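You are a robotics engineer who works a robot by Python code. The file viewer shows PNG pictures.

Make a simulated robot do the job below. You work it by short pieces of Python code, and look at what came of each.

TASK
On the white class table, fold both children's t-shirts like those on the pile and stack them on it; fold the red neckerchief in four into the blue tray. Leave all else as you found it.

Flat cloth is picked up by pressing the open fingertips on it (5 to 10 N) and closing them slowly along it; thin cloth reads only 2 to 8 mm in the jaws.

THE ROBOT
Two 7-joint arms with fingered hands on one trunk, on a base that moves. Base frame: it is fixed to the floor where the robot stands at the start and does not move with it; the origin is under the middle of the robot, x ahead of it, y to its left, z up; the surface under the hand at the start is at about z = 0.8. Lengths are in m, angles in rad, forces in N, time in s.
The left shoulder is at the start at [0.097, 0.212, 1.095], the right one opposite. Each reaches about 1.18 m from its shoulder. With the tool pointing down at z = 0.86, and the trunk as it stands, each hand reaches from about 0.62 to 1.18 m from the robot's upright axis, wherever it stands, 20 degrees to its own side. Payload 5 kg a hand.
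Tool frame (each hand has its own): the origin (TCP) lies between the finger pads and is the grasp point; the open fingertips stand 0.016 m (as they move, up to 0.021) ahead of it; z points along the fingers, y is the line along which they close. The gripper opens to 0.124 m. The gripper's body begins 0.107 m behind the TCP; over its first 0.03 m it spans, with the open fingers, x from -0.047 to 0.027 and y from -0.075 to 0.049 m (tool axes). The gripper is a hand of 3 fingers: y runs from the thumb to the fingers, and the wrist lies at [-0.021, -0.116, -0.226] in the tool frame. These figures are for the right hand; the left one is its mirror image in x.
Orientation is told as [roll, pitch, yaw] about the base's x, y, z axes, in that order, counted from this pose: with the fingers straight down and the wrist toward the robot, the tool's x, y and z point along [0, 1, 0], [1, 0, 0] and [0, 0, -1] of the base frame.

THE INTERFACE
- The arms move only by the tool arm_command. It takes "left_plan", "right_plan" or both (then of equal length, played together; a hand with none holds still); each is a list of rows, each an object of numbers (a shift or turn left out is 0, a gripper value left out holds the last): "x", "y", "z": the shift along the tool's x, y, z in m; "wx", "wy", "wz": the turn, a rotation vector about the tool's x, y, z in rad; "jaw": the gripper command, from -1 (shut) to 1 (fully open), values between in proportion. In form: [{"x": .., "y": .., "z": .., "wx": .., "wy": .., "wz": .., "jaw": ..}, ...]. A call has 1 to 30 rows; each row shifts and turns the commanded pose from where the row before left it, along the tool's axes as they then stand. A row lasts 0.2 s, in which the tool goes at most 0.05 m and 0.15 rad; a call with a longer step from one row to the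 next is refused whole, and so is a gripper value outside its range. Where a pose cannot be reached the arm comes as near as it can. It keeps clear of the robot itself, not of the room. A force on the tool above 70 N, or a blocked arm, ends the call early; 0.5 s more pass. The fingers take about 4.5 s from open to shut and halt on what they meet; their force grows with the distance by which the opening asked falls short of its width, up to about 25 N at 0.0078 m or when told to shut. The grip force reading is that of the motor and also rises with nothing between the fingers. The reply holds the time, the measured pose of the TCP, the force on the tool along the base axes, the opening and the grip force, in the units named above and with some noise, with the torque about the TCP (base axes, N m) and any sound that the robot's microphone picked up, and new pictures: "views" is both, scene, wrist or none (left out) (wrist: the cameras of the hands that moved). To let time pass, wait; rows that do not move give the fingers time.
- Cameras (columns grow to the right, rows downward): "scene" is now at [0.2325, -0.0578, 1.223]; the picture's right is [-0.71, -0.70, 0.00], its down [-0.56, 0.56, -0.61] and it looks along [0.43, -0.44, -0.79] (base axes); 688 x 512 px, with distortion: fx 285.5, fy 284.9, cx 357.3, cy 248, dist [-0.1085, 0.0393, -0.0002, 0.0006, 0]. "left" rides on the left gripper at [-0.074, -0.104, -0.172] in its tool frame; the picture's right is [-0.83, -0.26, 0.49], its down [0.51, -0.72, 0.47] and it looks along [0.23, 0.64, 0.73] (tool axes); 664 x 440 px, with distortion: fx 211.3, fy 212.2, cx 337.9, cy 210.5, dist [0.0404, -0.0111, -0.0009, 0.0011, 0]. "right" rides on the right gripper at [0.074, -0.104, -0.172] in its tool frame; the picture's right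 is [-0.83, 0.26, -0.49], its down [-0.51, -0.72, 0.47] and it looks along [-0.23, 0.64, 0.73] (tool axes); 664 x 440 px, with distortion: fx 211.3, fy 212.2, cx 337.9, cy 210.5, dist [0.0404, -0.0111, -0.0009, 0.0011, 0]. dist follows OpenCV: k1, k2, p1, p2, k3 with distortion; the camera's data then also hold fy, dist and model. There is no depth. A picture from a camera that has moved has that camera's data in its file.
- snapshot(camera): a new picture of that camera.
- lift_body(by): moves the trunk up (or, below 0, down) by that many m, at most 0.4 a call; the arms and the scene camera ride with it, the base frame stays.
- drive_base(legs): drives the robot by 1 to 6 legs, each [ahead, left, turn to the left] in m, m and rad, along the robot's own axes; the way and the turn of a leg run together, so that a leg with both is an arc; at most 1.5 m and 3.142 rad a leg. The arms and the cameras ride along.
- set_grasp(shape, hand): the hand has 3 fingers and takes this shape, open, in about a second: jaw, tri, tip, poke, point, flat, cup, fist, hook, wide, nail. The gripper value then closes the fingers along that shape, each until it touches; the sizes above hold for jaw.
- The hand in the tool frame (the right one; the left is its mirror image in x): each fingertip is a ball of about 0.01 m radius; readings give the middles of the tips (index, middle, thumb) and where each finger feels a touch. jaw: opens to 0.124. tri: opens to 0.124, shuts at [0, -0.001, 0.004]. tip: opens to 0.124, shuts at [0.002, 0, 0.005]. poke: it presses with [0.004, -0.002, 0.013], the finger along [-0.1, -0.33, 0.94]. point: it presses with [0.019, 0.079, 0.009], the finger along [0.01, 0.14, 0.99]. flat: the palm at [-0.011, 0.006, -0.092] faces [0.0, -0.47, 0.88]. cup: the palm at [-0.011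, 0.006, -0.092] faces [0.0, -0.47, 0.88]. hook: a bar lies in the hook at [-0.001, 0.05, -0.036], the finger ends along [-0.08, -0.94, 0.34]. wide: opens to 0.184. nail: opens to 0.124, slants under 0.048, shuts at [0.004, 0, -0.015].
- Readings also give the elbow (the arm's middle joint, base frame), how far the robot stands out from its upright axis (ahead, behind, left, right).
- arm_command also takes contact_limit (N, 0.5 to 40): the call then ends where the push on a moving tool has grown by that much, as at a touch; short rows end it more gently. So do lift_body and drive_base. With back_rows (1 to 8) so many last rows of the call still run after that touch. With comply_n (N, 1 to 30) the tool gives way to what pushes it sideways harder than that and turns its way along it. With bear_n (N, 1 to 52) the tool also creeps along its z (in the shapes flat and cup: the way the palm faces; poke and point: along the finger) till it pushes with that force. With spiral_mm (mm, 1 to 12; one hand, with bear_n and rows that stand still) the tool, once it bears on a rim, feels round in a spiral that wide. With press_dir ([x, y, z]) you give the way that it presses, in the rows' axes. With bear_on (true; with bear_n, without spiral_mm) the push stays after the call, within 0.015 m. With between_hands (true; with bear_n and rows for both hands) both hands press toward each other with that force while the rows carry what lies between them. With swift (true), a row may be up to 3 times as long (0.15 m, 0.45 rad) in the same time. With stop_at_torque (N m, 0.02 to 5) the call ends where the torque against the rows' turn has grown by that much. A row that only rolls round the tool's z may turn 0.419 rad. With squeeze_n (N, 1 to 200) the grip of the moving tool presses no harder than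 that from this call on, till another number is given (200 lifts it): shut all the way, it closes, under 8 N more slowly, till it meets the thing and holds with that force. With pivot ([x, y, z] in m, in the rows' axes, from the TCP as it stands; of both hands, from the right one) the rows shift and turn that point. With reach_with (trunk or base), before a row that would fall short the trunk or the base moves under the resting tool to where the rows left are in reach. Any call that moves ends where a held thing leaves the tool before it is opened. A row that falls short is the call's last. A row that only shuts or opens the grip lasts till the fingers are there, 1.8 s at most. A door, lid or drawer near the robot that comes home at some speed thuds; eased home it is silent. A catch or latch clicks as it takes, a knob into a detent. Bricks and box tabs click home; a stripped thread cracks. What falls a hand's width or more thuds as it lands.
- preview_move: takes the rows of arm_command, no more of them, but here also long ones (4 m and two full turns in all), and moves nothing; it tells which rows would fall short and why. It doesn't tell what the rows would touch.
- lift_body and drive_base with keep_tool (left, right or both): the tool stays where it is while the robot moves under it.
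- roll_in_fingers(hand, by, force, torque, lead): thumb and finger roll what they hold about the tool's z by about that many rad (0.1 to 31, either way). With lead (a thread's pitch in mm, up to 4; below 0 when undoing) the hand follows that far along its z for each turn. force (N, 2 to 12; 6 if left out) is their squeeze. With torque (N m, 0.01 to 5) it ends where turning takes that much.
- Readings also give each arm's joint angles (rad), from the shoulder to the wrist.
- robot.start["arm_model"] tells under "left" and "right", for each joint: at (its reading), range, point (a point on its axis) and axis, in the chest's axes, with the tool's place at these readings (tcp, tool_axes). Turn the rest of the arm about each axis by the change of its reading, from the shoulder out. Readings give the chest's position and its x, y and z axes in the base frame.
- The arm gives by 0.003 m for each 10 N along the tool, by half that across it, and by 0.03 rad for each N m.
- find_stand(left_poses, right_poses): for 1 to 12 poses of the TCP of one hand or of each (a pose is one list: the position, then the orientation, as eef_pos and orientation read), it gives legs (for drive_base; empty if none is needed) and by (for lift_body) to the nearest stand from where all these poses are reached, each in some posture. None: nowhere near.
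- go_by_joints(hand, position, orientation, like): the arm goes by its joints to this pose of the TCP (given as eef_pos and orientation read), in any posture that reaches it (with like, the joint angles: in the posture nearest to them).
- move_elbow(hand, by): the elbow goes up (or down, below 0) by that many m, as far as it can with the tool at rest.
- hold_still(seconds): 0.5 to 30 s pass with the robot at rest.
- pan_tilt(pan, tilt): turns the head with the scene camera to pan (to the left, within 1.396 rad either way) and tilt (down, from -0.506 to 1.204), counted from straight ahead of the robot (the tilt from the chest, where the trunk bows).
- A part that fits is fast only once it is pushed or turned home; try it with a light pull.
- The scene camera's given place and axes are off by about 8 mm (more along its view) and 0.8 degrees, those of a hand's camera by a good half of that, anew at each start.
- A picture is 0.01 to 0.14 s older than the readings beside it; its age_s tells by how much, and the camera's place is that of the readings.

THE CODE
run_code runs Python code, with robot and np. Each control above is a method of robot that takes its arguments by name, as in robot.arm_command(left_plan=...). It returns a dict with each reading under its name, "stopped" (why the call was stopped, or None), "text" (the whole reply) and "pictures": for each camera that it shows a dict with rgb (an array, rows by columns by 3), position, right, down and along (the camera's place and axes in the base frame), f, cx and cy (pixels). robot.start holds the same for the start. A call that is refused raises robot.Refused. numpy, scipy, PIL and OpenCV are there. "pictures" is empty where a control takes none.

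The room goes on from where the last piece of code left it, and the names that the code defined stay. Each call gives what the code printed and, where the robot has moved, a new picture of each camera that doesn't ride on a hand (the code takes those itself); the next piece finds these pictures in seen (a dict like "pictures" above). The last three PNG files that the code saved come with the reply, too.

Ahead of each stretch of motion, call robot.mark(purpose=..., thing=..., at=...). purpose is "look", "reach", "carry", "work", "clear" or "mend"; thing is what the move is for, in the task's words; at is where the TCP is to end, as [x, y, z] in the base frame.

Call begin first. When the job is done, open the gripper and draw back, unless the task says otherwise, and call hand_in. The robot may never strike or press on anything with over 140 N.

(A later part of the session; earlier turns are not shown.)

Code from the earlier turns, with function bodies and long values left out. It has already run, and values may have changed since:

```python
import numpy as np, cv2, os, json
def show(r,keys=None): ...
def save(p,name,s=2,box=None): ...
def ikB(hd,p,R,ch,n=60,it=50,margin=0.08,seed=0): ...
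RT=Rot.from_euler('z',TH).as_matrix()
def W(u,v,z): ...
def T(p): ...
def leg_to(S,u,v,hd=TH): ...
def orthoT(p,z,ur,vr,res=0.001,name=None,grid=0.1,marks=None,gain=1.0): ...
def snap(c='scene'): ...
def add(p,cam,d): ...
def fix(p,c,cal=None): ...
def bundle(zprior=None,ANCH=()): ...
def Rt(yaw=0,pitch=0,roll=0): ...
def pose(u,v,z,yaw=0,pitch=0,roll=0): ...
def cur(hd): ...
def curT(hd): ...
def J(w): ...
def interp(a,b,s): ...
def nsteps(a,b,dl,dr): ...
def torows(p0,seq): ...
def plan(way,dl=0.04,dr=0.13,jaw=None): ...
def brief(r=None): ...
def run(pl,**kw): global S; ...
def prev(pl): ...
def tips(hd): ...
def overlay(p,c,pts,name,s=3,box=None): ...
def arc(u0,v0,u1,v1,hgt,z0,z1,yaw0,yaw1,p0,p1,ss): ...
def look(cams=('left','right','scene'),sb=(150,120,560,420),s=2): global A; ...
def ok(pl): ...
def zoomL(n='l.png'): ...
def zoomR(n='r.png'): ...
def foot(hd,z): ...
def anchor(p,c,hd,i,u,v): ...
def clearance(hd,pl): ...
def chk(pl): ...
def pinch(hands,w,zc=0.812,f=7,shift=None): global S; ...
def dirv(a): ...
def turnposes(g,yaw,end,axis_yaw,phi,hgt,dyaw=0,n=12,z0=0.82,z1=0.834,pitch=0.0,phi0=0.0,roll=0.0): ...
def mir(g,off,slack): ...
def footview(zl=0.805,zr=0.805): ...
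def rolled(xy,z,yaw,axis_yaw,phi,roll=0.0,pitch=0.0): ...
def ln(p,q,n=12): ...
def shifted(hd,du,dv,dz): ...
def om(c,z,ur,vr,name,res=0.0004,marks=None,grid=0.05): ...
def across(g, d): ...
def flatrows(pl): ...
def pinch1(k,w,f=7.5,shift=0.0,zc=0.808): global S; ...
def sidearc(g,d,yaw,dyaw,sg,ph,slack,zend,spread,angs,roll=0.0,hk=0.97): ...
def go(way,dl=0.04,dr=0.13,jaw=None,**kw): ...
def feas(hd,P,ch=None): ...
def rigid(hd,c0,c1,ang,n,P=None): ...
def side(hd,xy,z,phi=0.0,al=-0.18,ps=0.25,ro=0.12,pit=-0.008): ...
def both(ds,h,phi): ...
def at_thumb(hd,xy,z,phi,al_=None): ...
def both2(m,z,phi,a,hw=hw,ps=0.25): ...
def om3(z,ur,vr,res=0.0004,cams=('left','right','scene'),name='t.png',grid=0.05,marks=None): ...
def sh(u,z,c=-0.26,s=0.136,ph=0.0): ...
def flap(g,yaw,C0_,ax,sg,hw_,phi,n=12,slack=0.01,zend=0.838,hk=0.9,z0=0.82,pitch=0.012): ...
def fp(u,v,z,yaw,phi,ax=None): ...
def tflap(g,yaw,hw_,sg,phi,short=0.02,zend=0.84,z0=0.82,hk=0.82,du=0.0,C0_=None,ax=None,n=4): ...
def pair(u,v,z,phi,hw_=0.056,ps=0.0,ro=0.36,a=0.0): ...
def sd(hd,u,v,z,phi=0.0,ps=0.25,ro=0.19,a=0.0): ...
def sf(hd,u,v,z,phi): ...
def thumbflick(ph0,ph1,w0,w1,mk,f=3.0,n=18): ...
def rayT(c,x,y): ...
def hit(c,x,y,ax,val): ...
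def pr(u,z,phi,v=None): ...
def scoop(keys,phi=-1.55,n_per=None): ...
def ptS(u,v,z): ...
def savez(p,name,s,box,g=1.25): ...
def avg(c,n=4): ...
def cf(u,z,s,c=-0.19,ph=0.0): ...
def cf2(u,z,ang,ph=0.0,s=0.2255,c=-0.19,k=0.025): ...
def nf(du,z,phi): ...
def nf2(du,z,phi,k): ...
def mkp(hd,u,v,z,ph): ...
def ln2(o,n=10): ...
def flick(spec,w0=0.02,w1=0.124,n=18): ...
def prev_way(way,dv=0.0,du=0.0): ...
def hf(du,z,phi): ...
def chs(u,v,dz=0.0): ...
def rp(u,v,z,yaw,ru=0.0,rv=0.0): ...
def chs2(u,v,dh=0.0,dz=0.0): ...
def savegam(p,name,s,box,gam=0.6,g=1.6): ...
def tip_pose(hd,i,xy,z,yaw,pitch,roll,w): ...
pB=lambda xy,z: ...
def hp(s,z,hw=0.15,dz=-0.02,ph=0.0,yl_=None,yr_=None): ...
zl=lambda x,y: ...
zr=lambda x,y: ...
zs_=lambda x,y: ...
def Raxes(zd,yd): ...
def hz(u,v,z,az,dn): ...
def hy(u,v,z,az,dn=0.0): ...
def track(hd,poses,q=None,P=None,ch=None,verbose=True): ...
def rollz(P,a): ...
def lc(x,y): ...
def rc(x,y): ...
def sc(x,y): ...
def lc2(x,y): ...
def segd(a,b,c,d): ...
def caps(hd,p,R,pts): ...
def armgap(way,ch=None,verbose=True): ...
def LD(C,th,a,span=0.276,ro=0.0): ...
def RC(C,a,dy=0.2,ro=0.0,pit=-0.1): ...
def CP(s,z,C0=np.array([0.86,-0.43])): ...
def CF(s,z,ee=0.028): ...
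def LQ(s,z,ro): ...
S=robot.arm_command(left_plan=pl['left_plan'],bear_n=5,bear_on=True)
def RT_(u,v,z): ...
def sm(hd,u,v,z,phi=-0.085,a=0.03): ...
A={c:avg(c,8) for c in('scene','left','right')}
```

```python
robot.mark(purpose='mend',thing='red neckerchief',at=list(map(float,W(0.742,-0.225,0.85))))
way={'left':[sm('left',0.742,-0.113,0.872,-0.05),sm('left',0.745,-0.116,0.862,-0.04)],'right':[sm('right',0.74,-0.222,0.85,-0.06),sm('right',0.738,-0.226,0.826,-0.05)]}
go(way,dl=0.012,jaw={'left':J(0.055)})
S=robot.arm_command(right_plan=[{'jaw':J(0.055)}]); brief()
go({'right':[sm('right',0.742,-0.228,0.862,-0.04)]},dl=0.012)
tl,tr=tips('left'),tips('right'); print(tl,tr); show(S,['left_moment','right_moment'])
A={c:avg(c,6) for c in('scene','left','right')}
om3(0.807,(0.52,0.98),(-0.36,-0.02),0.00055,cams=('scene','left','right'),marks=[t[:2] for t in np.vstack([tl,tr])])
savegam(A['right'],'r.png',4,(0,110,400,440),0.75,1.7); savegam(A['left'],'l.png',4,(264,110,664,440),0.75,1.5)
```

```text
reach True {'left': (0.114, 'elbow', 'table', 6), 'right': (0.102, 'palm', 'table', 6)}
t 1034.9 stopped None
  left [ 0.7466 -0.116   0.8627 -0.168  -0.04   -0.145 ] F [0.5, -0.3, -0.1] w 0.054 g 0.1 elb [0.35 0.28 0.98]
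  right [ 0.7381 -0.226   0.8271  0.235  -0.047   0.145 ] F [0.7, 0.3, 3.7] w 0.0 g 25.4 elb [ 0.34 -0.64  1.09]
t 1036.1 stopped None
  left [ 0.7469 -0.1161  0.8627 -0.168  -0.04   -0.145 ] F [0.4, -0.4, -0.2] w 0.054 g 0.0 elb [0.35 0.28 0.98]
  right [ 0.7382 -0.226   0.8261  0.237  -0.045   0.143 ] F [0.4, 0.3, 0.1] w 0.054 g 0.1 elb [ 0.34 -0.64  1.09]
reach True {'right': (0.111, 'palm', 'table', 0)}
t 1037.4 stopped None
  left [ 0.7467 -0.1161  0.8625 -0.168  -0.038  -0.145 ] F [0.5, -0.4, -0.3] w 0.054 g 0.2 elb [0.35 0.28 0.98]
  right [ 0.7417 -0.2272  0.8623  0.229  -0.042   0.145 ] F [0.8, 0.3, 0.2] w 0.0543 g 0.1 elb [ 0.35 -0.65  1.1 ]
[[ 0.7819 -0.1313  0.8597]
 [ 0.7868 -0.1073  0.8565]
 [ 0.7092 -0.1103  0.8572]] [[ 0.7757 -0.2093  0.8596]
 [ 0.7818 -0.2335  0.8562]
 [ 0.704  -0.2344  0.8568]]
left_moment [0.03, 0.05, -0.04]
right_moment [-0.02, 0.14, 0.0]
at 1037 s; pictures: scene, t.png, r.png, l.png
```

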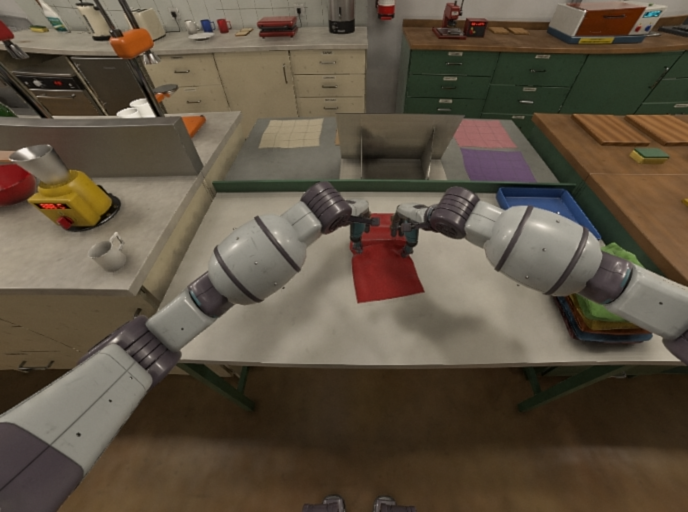

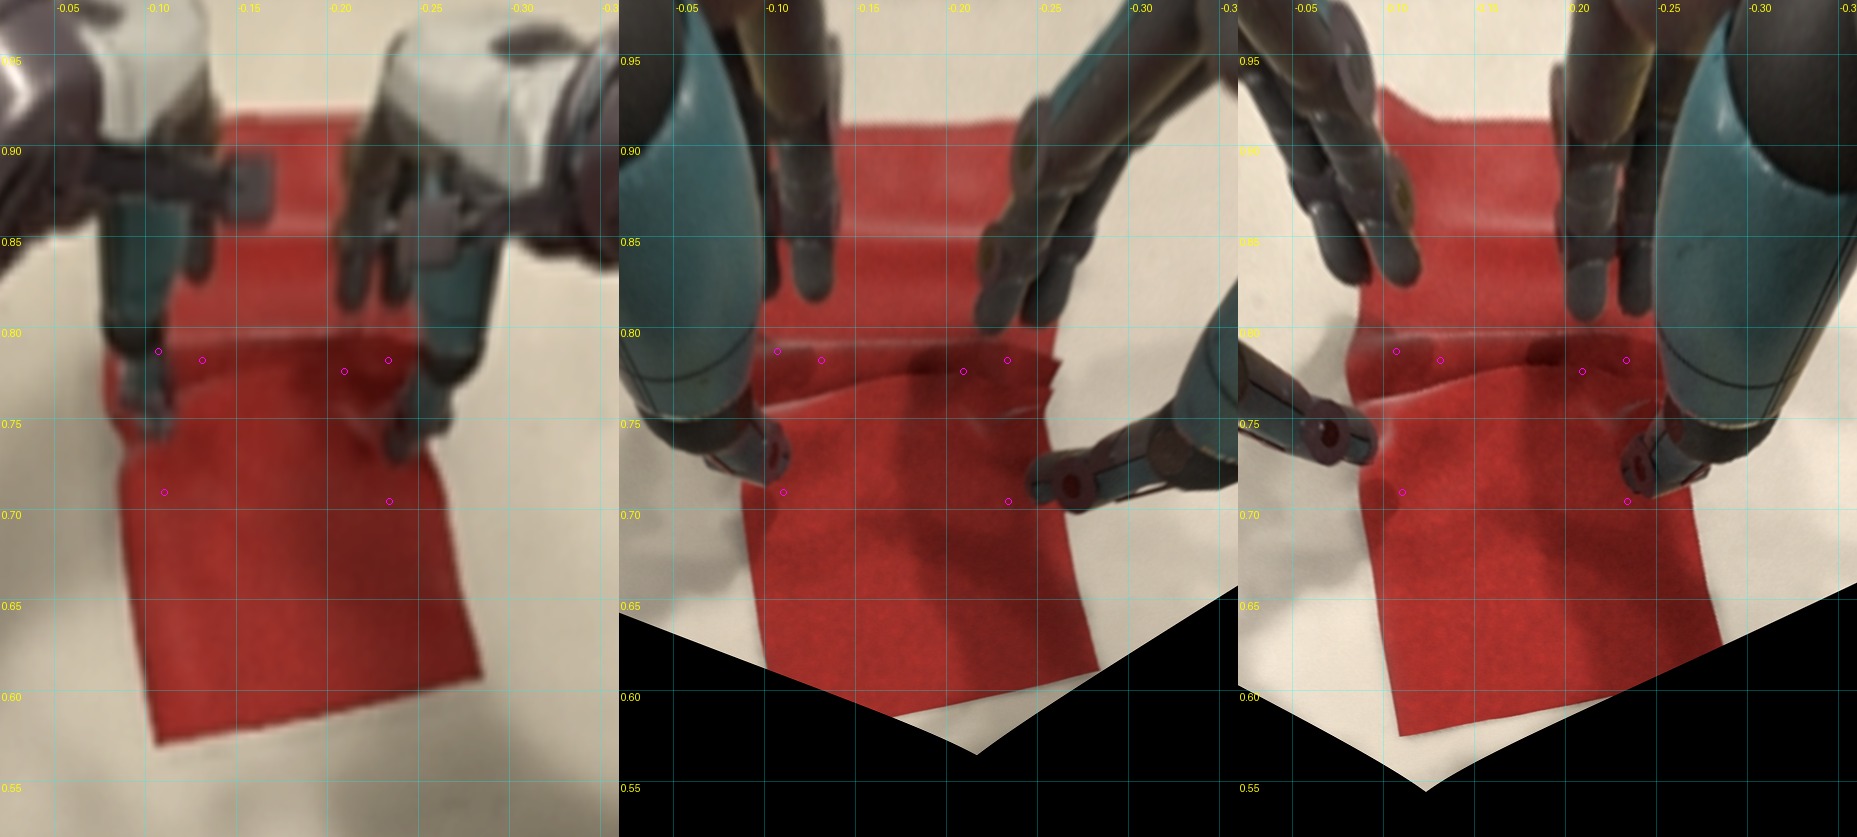

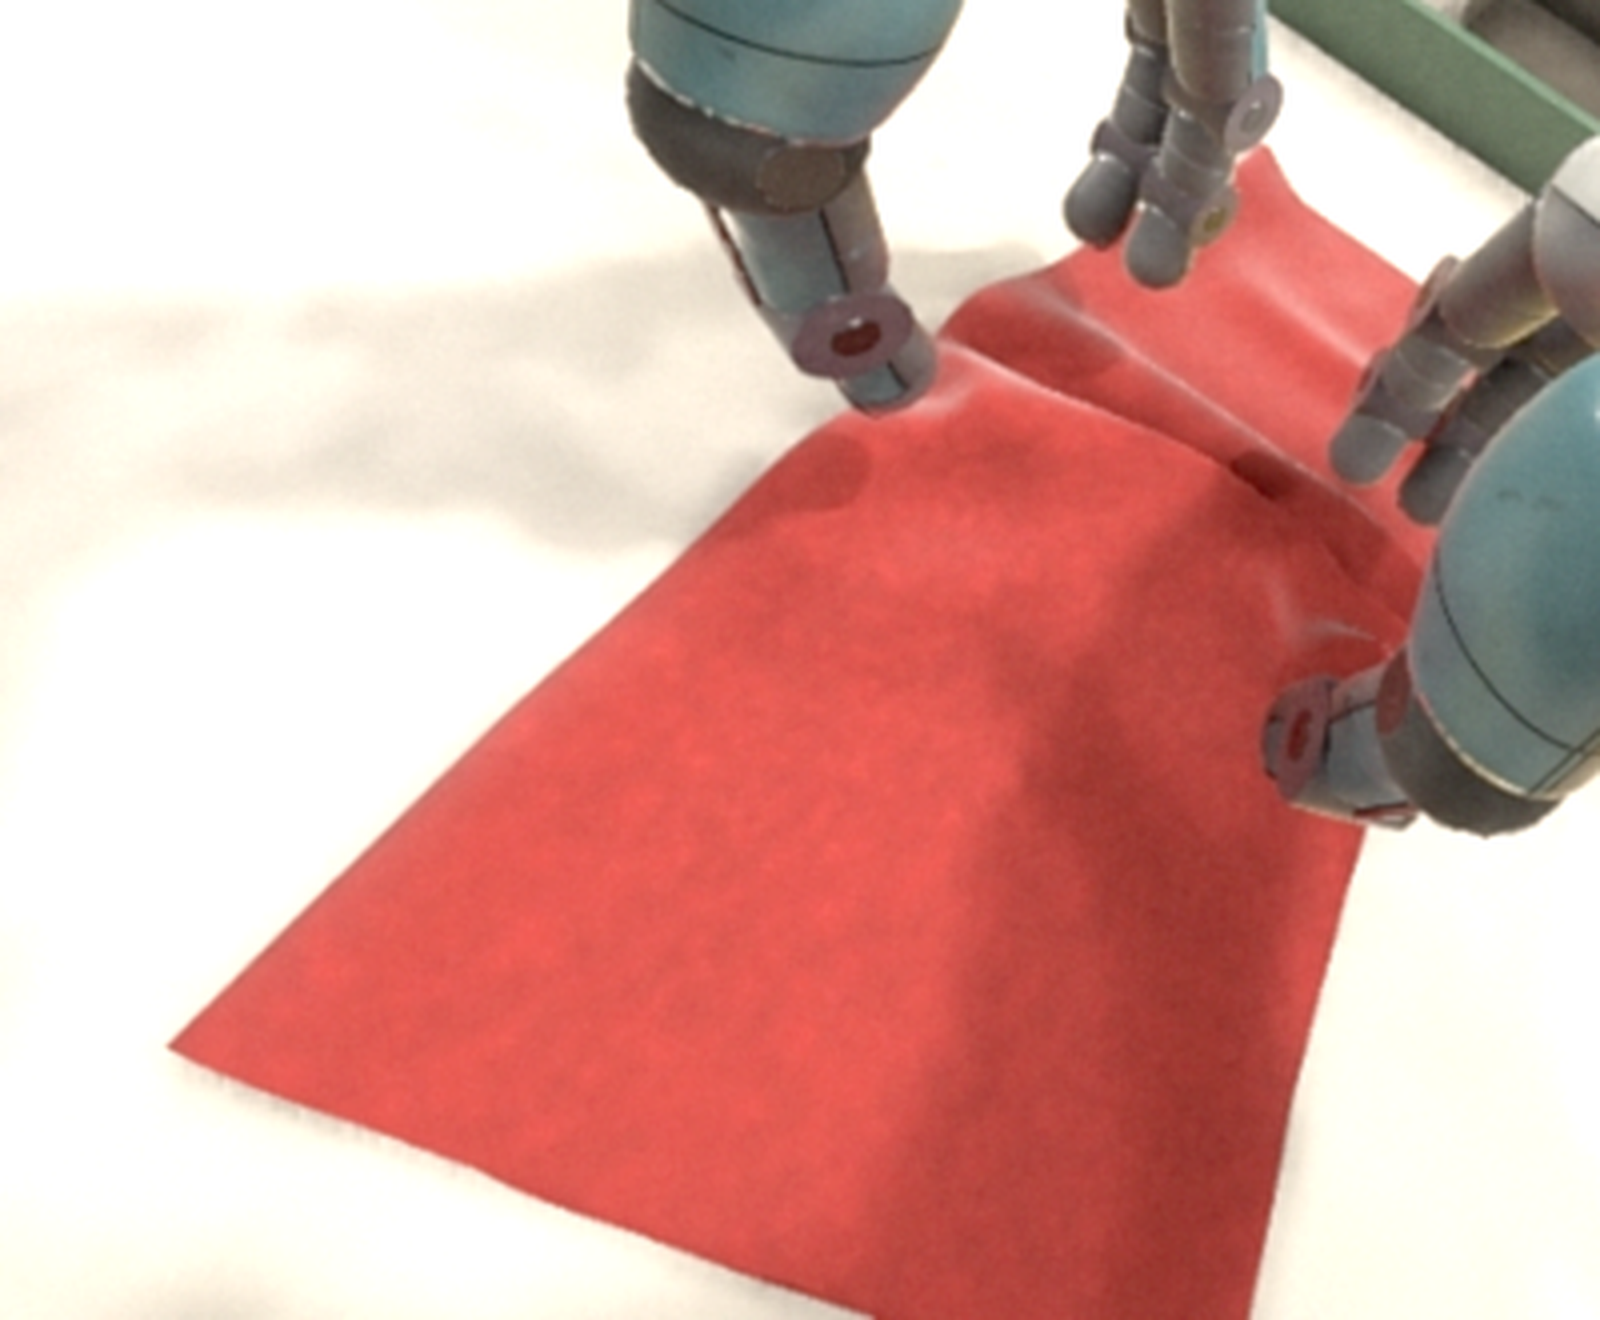

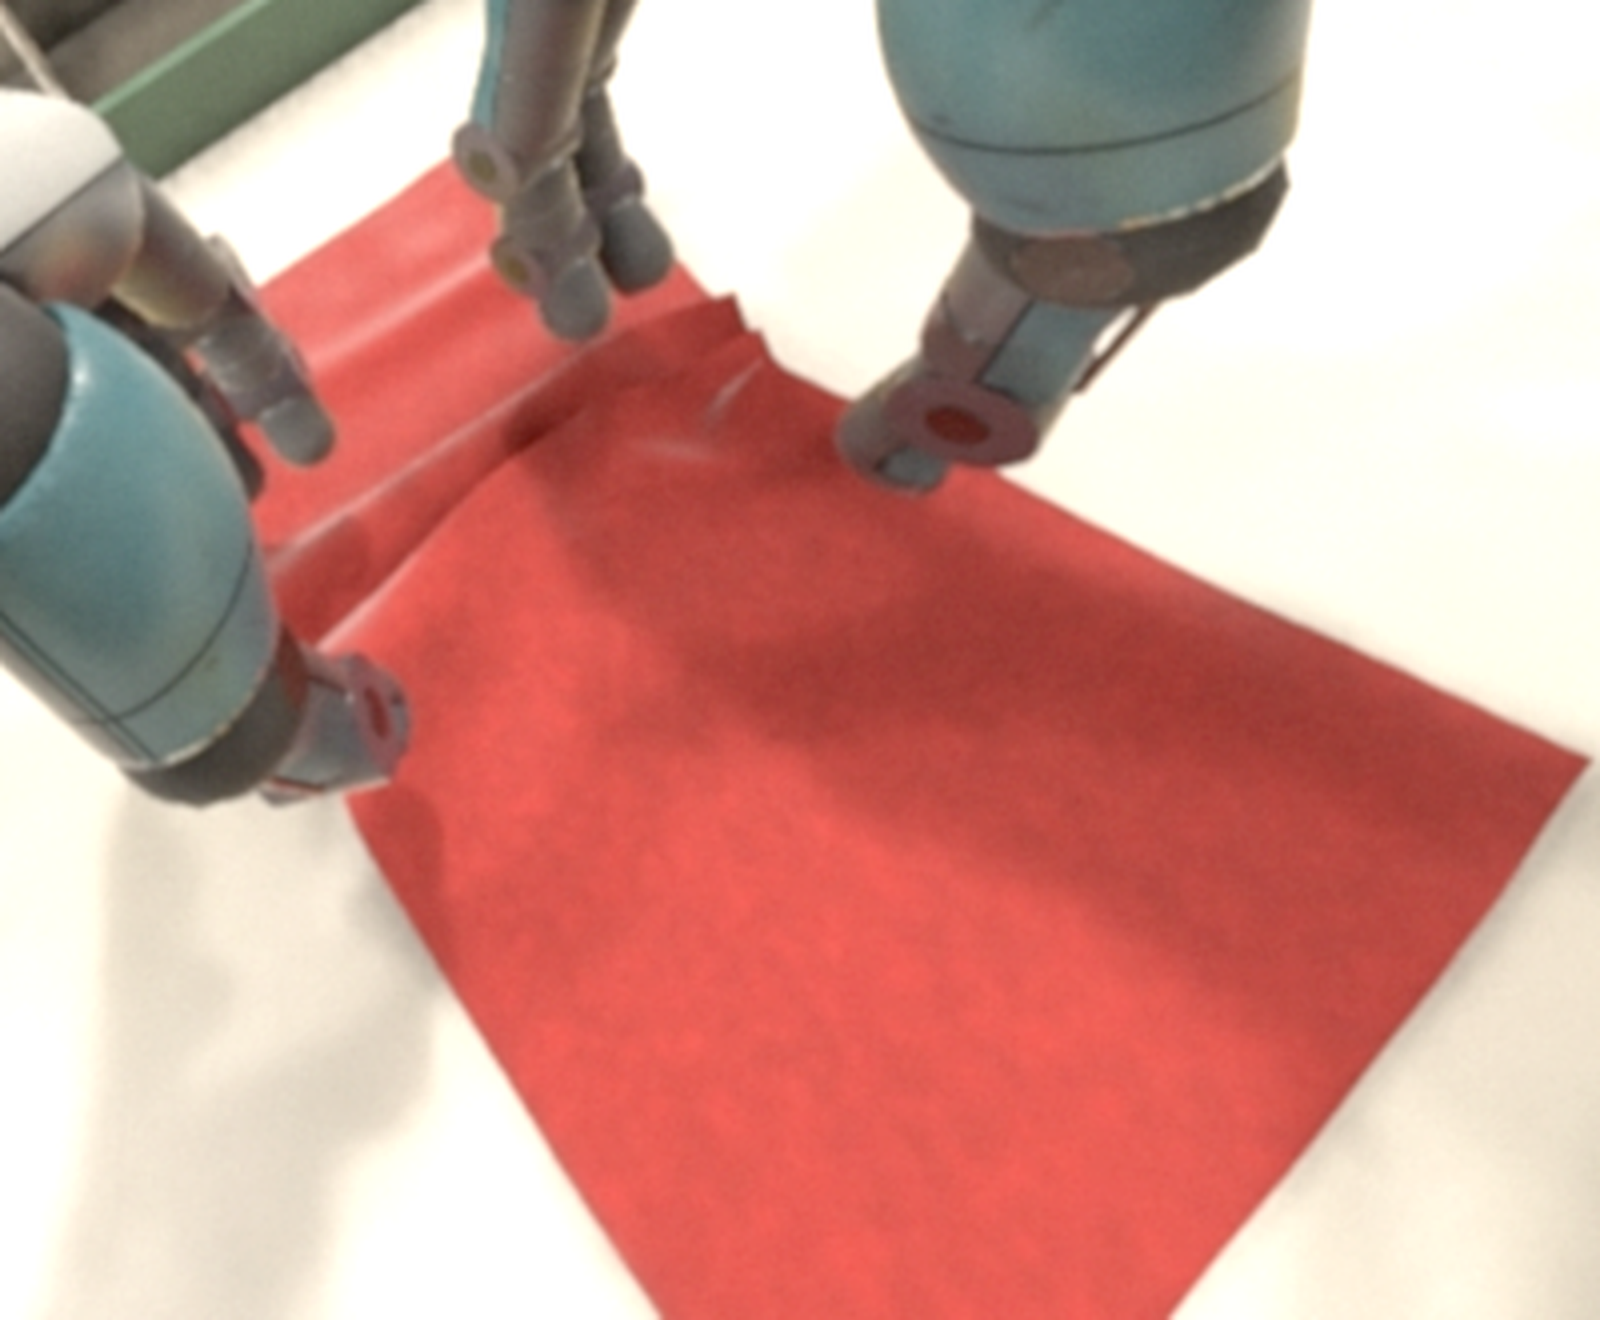

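```python
def mom(hd): 
    return RT.T@np.array(S[hd+'_moment']), RT.T@np.array(S[hd+'_mean force'] if hd+'_mean force' in S else S[hd+'_contact_force'])
robot.mark(purpose='mend',thing='red neckerchief',at=list(map(float,W(0.752,-0.227,0.82))))
go({'left':[sm('left',0.748,-0.117,0.85,-0.03),sm('left',0.748,-0.117,0.829,-0.025)],'right':[sm('right',0.752,-0.226,0.852,-0.03,a=0.05),sm('right',0.752,-0.226,0.8325,-0.025,a=0.05)]},dl=0.008,jaw={'left':J(0.075),'right':J(0.075)})
M0={k:mom(k) for k in('left','right')}; print(M0); print(tips('left'),tips('right'))
run(plan({k:[shifted(k,0,0,-0.018)] for k in('left','right')},dl=0.004),contact_limit=2.5)
S=robot.arm_command(left_plan=[{}]*5,right_plan=[{}]*5,bear_n=6,bear_on=True); brief()
for k in('left','right'):
    m,f=mom(k); print(k,'dM',(m-M0[k][0]).round(3),'dF',(f-M0[k][1]).round(2),'cop u',round(-(m-M0[k][0])[1]/(f-M0[k][1])[2],4)); print(tips(k))
print(S['text'][:1500])
```

```text
reach True {'left': (0.105, 'palm', 'table', 4), 'right': (0.109, 'palm', 'table', 4)}
t 1038.9 stopped None
  left [ 0.7481 -0.1164  0.829  -0.168  -0.03   -0.147 ] F [0.6, -0.1, 0.0] w 0.0749 g 0.1 elb [0.34 0.28 0.97]
  right [ 0.7521 -0.2266  0.8319  0.246  -0.028   0.14  ] F [0.9, 0.4, 0.7] w 0.0741 g 0.1 elb [ 0.35 -0.64  1.09]
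{'left': (array([-0.02002349,  0.06781637, -0.04      ]), array([0.58722546, 0.15863876, 0.        ])), 'right': (array([-0.14684908,  0.15275912, -0.02      ]), array([0.6520593 , 0.73811833, 0.7       ]))}
[[ 0.7933 -0.1327  0.8268]
 [ 0.7978 -0.1101  0.8234]
 [ 0.7006 -0.1086  0.8238]] [[ 0.7955 -0.2067  0.829 ]
 [ 0.801  -0.2293  0.8252]
 [ 0.7057 -0.2372  0.8266]]
t 1040.4 stopped stopped in row 5 (right hand): the force on the tool changed by as much as was asked; the commanded pose now lies on the row's line, as far along as the tool got
  left [ 0.7479 -0.1164  0.8168 -0.168  -0.031  -0.147 ] F [0.5, -0.4, -0.1] w 0.0749 g 0.0 elb [0.33 0.27 0.97]
  right [ 0.752  -0.2265  0.8208  0.246  -0.028   0.138 ] F [0.7, 0.7, 1.1] w 0.0745 g 0.1 elb [ 0.35 -0.64  1.09]
t 1041.9 stopped None
  left [ 0.7478 -0.1169  0.8163 -0.168  -0.028  -0.147 ] F [1.3, 0.5, 5.5] w 0.076 g 0.0 elb [0.33 0.27 0.97]
  right [ 0.7518 -0.2265  0.8205  0.246  -0.03    0.138 ] F [0.8, -0.1, 6.3] w 0.0752 g 0.0 elb [ 0.35 -0.63  1.09]
left dM [ 0.06   0.181 -0.06 ] dF [0.39 0.63 5.35] cop u -0.0339
[[ 0.793  -0.1332  0.814 ]
 [ 0.7955 -0.1107  0.8099]
 [ 0.7003 -0.1091  0.8112]]
right dM [-0.025 -0.089  0.   ] dF [ 0.2  -0.31  4.53] cop u 0.0196
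[[ 0.7952 -0.2066  0.8177]
 [ 0.8008 -0.2292  0.8139]
 [ 0.7046 -0.2372  0.8156]]
time: 1041.9
left_eef_pos: [0.6314, -0.4174, 0.8163]
left_orientation: [-0.147, -0.028, -0.597]
left_contact_force: [1.3, 0.5, 5.5]
left_mean force: [1.22, 0.31, 5.35]
left_still pressing with: 6
left_moment: [0.14, 0.21, -0.1]
left_gripper_width: 0.076
left_gripper_force: 0.0
left_shape: jaw
left_fingertips: [[-0.0079, 0.0472, 0.0048], [0.0151, 0.0458, 0.0055], [0.0003, -0.0483, 0.0037]]
left_joint angles: [0.92, 0.438, -0.876, 1.717, 0.396, -1.175, 0.777]
left_elbow: [0.4171, 0.1102, 0.9691]
right_eef_pos: [0.5895, -0.5187, 0.8205]
right_orientation: [0.138, -0.03, -0.183]
right_contact_force: [0.8, -0.1, 6.3]
right_mean force: [0.95, 0.04, 5.23]
right_still pressing with: 6
right_moment: [-0.13, 0.13, -0.02]
right_gripper_width: 0.0752
right_gripper_force: 0.0
right_shape: jaw
right_fingertips: [[0.0081, 0.0468, 0.0054], [-0.0155, 0.0466, 0.0059], [0.0006, -0.0486, 0.0036]]
right_touch: [-, [-0.0209, 0.0455, 0.016], -]
right_joint angles: [1.155, 0.766, -1.196, 1.751, 0.651, -0.913, 0.859]
right_elbow: [0.058, -0.7248, 1.0859]
left joints allow a turn about the tool's z of: [3.491, -1.396]
right joints allow a turn about the tool's z of: [2.443, -3.491]
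trunk travel left (down, up): [-0.508, 0.055]
robot x, y, heading: [-0.0274, -0.1178, -0.42]
stands out: [0.82, 0.26, 0.48, 0.61]
chest position: [-0.007, -0.1278, 1.3291]
chest axes: [[0.8679, -0.387, -0.3114], [0.4072, 0.9133, -0.0001], [0.2845, -0.1267, 0.9503]]
head pan, tilt: [0.0, 0.848]
at 1042 s; pictures: scene
```

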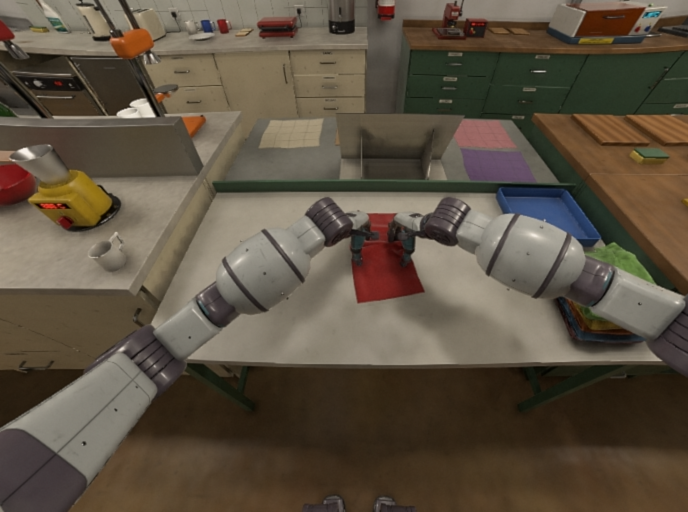

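```python
def prow(hd,dphi):
    w=cur(hd)[1].T@(RT@np.array([0,1.,0]))*dphi; return {'wx':float(w[0]),'wy':float(w[1]),'wz':float(w[2])}
n=10
rl=[prow('left',0.013),{}]+[{'jaw':J(0.075+0.028*(i+1)/n),**prow('left',0.0003)} for i in range(n)]+[{}]*3
rr=[prow('right',-0.005),{}]+[{'jaw':J(0.075+0.044*(i+1)/n),**prow('right',0.0008)} for i in range(n)]+[{}]*3
S=robot.arm_command(left_plan=rl,right_plan=rr,bear_n=6,bear_on=True); brief()
for k in('left','right'):
    m,f=mom(k); print(k,'dM',(m-M0[k][0]).round(3),'dF',(f-M0[k][1]).round(2),'cop u',round(-(m-M0[k][0])[1]/(f-M0[k][1])[2],4),S.get(k+'_touch')); print(tips(k))
tl,tr=tips('left'),tips('right')
A={c:avg(c,6) for c in('scene','left','right')}
om3(0.807,(0.52,0.98),(-0.36,-0.02),0.00055,cams=('scene','left','right'),marks=[t[:2] for t in np.vstack([tl,tr])])
savegam(A['right'],'r.png',4,(0,110,400,440),0.75,1.7)
```

```text
t 1046.0 stopped None
  left [ 0.7483 -0.1175  0.8158 -0.169  -0.019  -0.148 ] F [0.8, -0.7, 6.9] w 0.0984 g 3.4 elb [0.34 0.27 0.97]
  right [ 0.7524 -0.2256  0.8191  0.246  -0.03    0.14  ] F [1.8, 0.1, 5.8] w 0.1178 g 0.1 elb [ 0.35 -0.63  1.08]
left dM [ 0.105 -0.062 -0.01 ] dF [-0.44 -0.21  6.57] cop u 0.0094 [None, [0.0213, 0.0598, 0.016], None]
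[[ 0.8012 -0.1362  0.8122]
 [ 0.8091 -0.112   0.81  ]
 [ 0.6936 -0.1094  0.8111]]
right dM [ 0.041 -0.377  0.02 ] dF [-0.35 -0.32  4.94] cop u 0.0764 [None, [-0.0211, 0.0767, 0.0149], None]
[[ 0.8169 -0.1995  0.8184]
 [ 0.8257 -0.2217  0.815 ]
 [ 0.6846 -0.2418  0.8144]]
at 1046 s; pictures: scene, t.png, r.png
```

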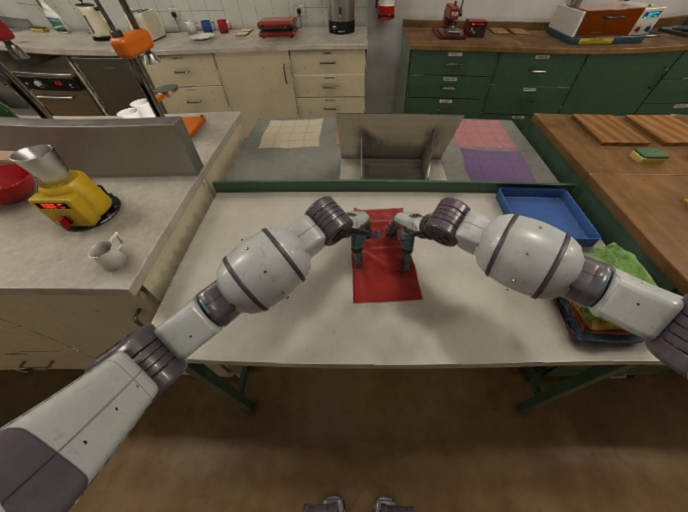

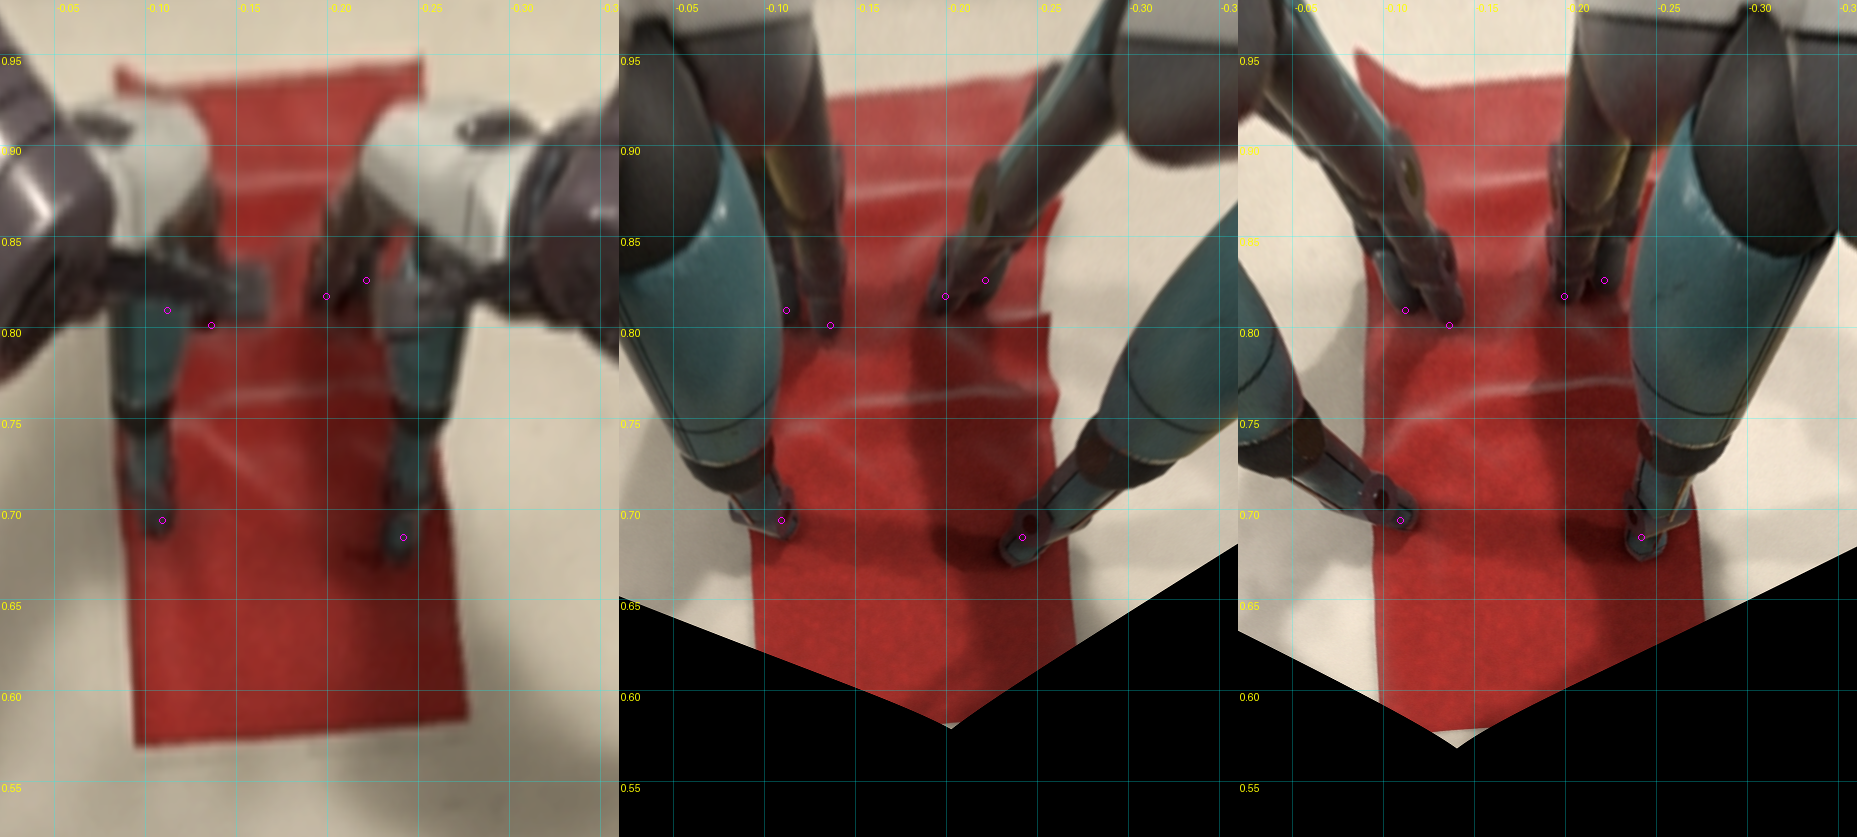

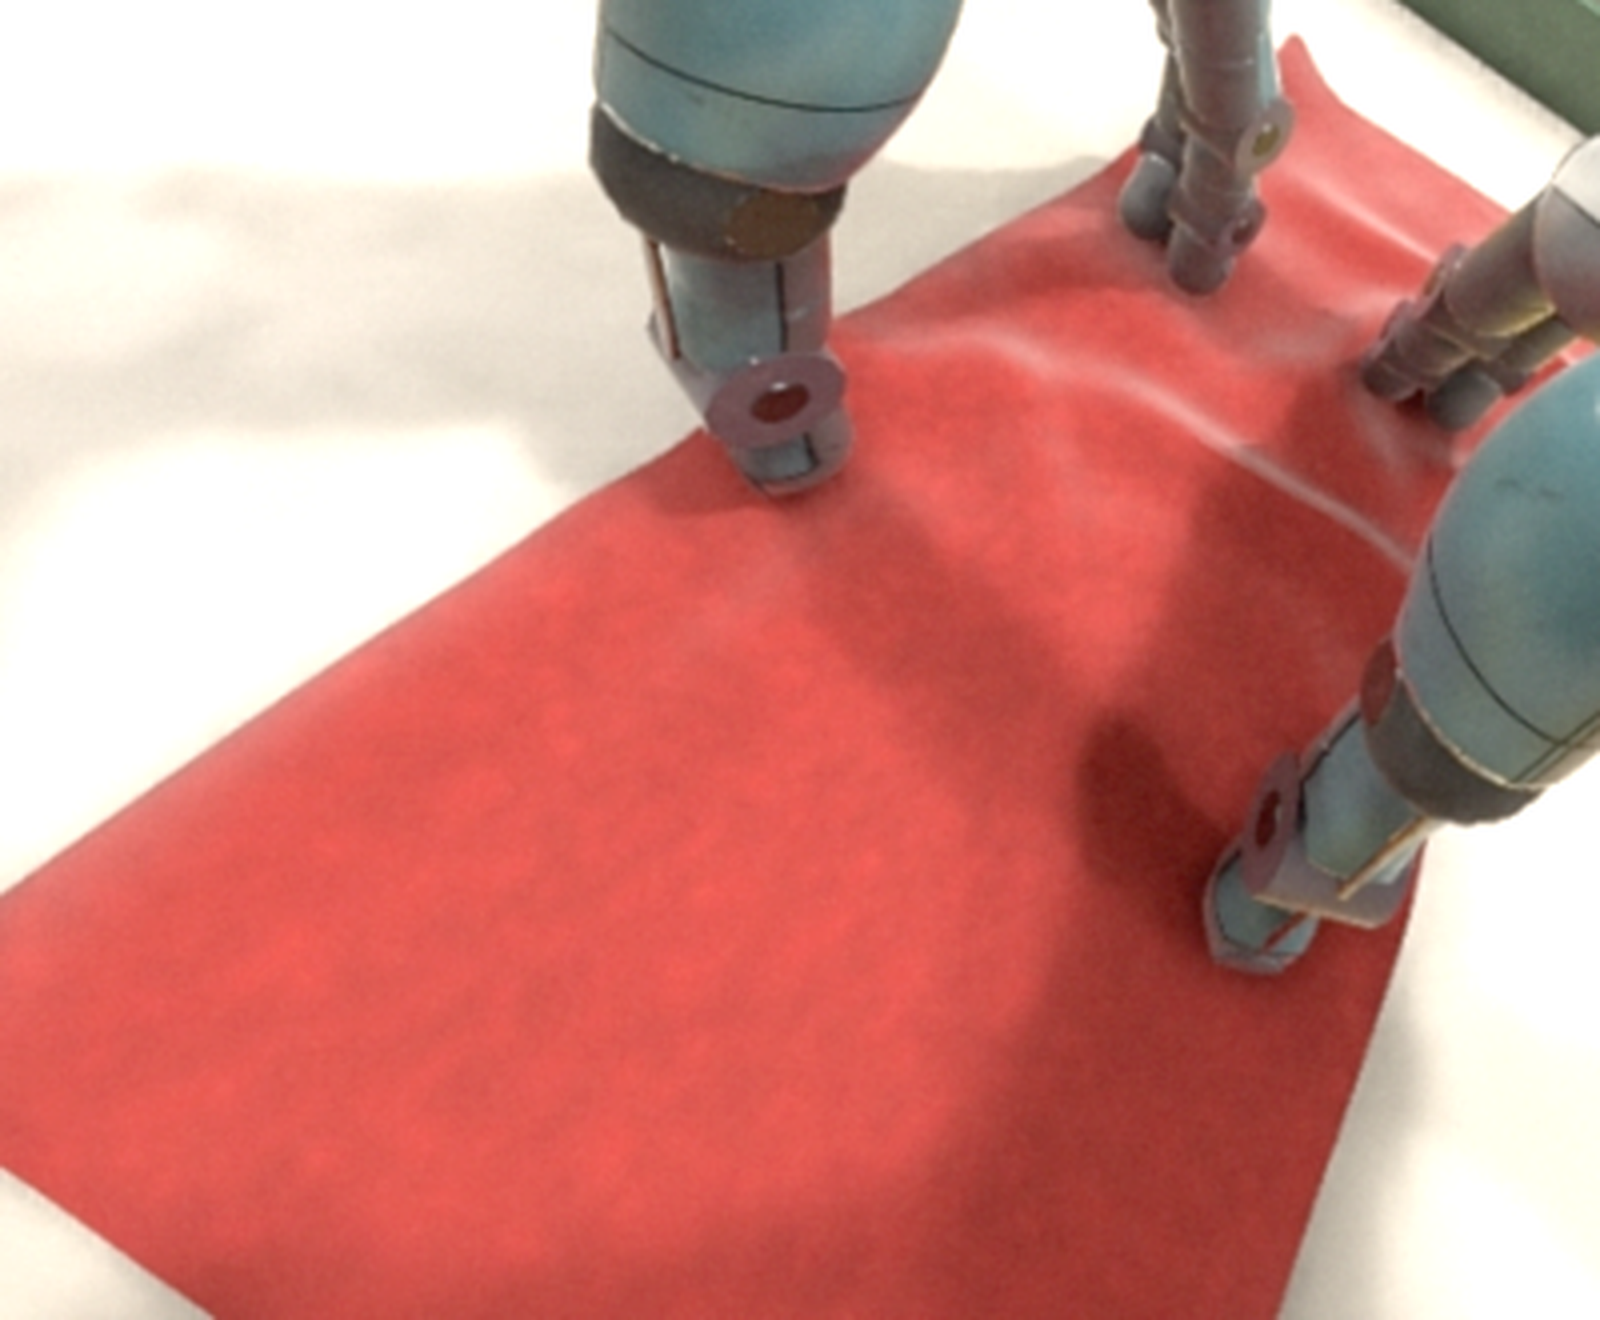

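```python
robot.mark(purpose='reach',thing='red neckerchief',at=list(map(float,W(0.76,-0.228,0.82))))
go({k:[shifted(k,0,0,0.016)] for k in('left','right')},dl=0.008)
go({'left':[sm('left',0.7505,-0.1185,0.832,-0.02,a=0.05)]*1+[sm('left',0.7505,-0.1185,0.828,-0.02,a=0.05)],'right':[sm('right',0.760,-0.2265,0.836,-0.037,a=0.05),sm('right',0.760,-0.2265,0.832,-0.037,a=0.05)]},dl=0.001,jaw={'left':J(0.07),'right':J(0.07)})
M0={k:mom(k) for k in('left','right')}; print(tips('left'),tips('right'))
assert max(S['left_gripper_width'],S['right_gripper_width'])<0.074
run(plan({k:[shifted(k,0,0,-0.017)] for k in('left','right')},dl=0.004),contact_limit=3)
S=robot.arm_command(left_plan=[{}]*5,right_plan=[{}]*5,bear_n=9,bear_on=True); brief()
def cop():
    for k in('left','right'):
        m,f=mom(k); print(k,'dM',(m-M0[k][0]).round(3),'dF',(f-M0[k][1]).round(2),'cop u',round(-(m-M0[k][0])[1]/(f-M0[k][1])[2],4),S.get(k+'_touch')); print(tips(k))
cop()
```

```text
reach True {'left': (0.1, 'palm', 'table', 0), 'right': (0.103, 'palm', 'table', 0)}
t 1047.0 stopped None
  left [ 0.748  -0.1174  0.8282 -0.17   -0.012  -0.148 ] F [1.0, -0.2, -0.4] w 0.1034 g 0.0 elb [0.34 0.27 0.97]
  right [ 0.7523 -0.2256  0.832   0.244  -0.019   0.141 ] F [0.8, 0.1, 0.0] w 0.1159 g 0.1 elb [ 0.36 -0.64  1.09]
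reach True {'left': (0.104, 'palm', 'table', 12), 'right': (0.108, 'palm', 'table', 12)}
t 1049.9 stopped None
  left [ 0.7506 -0.1186  0.8281 -0.152  -0.02   -0.147 ] F [0.6, -0.3, -0.2] w 0.0699 g 0.1 elb [0.34 0.27 0.97]
  right [ 0.7595 -0.2263  0.8322  0.251  -0.038   0.141 ] F [0.7, 0.3, 0.5] w 0.0692 g 0.0 elb [ 0.36 -0.64  1.09]
[[ 0.7936 -0.1356  0.8256]
 [ 0.7972 -0.1106  0.8216]
 [ 0.7059 -0.1123  0.8229]] [[ 0.8    -0.2063  0.8294]
 [ 0.8079 -0.2291  0.8263]
 [ 0.7157 -0.2377  0.8269]]
t 1051.5 stopped stopped in row 5 (right hand): the force on the tool changed by as much as was asked; the commanded pose now lies on the row's line, as far along as the tool got
  left [ 0.751  -0.1188  0.8167 -0.152  -0.021  -0.147 ] F [0.6, -0.3, 0.4] w 0.0699 g 0.1 elb [0.34 0.27 0.97]
  right [ 0.7596 -0.2266  0.8208  0.251  -0.037   0.141 ] F [0.8, 0.3, 1.0] w 0.0695 g 0.0 elb [ 0.36 -0.63  1.08]
t 1053.0 stopped None
  left [ 0.751  -0.1193  0.8161 -0.152  -0.028  -0.145 ] F [1.8, -0.1, 9.2] w 0.0703 g 0.0 elb [0.33 0.27 0.97]
  right [ 0.7592 -0.226   0.8211  0.251  -0.031   0.139 ] F [0.6, -0.9, 10.9] w 0.0714 g 0.1 elb [ 0.36 -0.63  1.08]
left dM [ 0.134 -0.125  0.03 ] dF [0.78 0.67 8.24] cop u 0.0152 [None, None, [0.0082, -0.05, 0.0157]]
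[[ 0.794  -0.1362  0.8139]
 [ 0.7976 -0.1113  0.81  ]
 [ 0.7056 -0.1126  0.811 ]]
right dM [-0.204  0.182 -0.02 ] dF [ 0.42 -0.9   8.  ] cop u -0.0227 [None, [-0.0211, 0.0432, 0.0158], None]
[[ 0.7996 -0.206   0.818 ]
 [ 0.8065 -0.2285  0.8152]
 [ 0.7146 -0.2367  0.816 ]]
at 1053 s; pictures: scene
```

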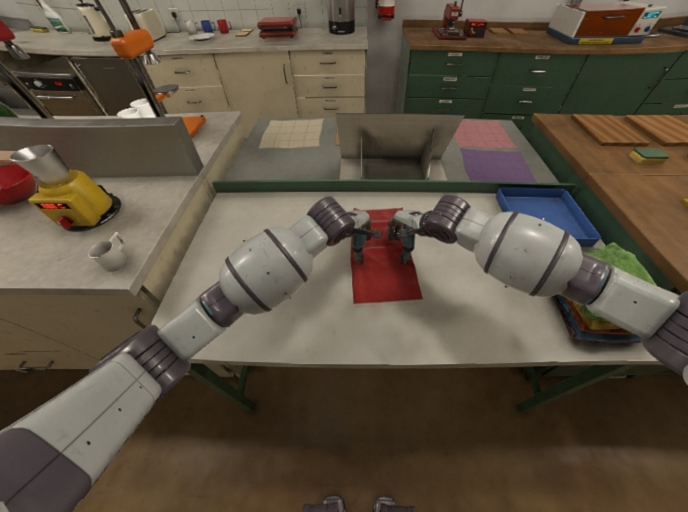

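```python
robot.mark(purpose='work',thing='red neckerchief',at=list(map(float,W(0.76,-0.226,0.82))))
n=8
rl=[prow('left',-0.001)]+[{'jaw':J(0.07-0.034*(i+1)/n),**prow('left',-0.0004)} for i in range(n)]+[{}]*3
rr=[prow('right',0.005)]+[{'jaw':J(0.07-0.034*(i+1)/n),**prow('right',-0.0006)} for i in range(n)]+[{}]*3
S=robot.arm_command(left_plan=rl,right_plan=rr,bear_n=9,bear_on=True); brief(); cop()
tl,tr=tips('left'),tips('right')
A={c:avg(c,4) for c in('scene','left','right')}
om3(0.807,(0.52,0.98),(-0.36,-0.02),0.00055,cams=('scene','left','right'),marks=[t[:2] for t in np.vstack([tl,tr])])
savegam(A['right'],'r.png',4,(0,110,400,440),0.75,1.7)
```

```text
t 1058.9 stopped None
  left [ 0.7511 -0.1199  0.8145 -0.152  -0.031  -0.145 ] F [2.7, -1.7, 12.0] w 0.0232 g 0.6 elb [0.33 0.27 0.97]
  right [ 0.7605 -0.2244  0.8195  0.253  -0.044   0.14  ] F [2.8, 0.0, 11.2] w 0.0247 g 1.4 elb [ 0.36 -0.63  1.08]
left dM [ 0.164 -0.167  0.   ] dF [ 1.96 -0.44  9.27] cop u 0.018 [None, [0.0217, 0.0157, 0.0135], None]
[[ 0.7696 -0.1329  0.8109]
 [ 0.7733 -0.1086  0.8096]
 [ 0.7343 -0.1184  0.8121]]
right dM [-0.112 -0.139  0.01 ] dF [1.33 0.56 8.05] cop u 0.0173 None
[[ 0.7781 -0.2111  0.8177]
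 [ 0.7856 -0.2331  0.8147]
 [ 0.7429 -0.2271  0.8176]]
at 1059 s; pictures: scene, t.png, r.png
```

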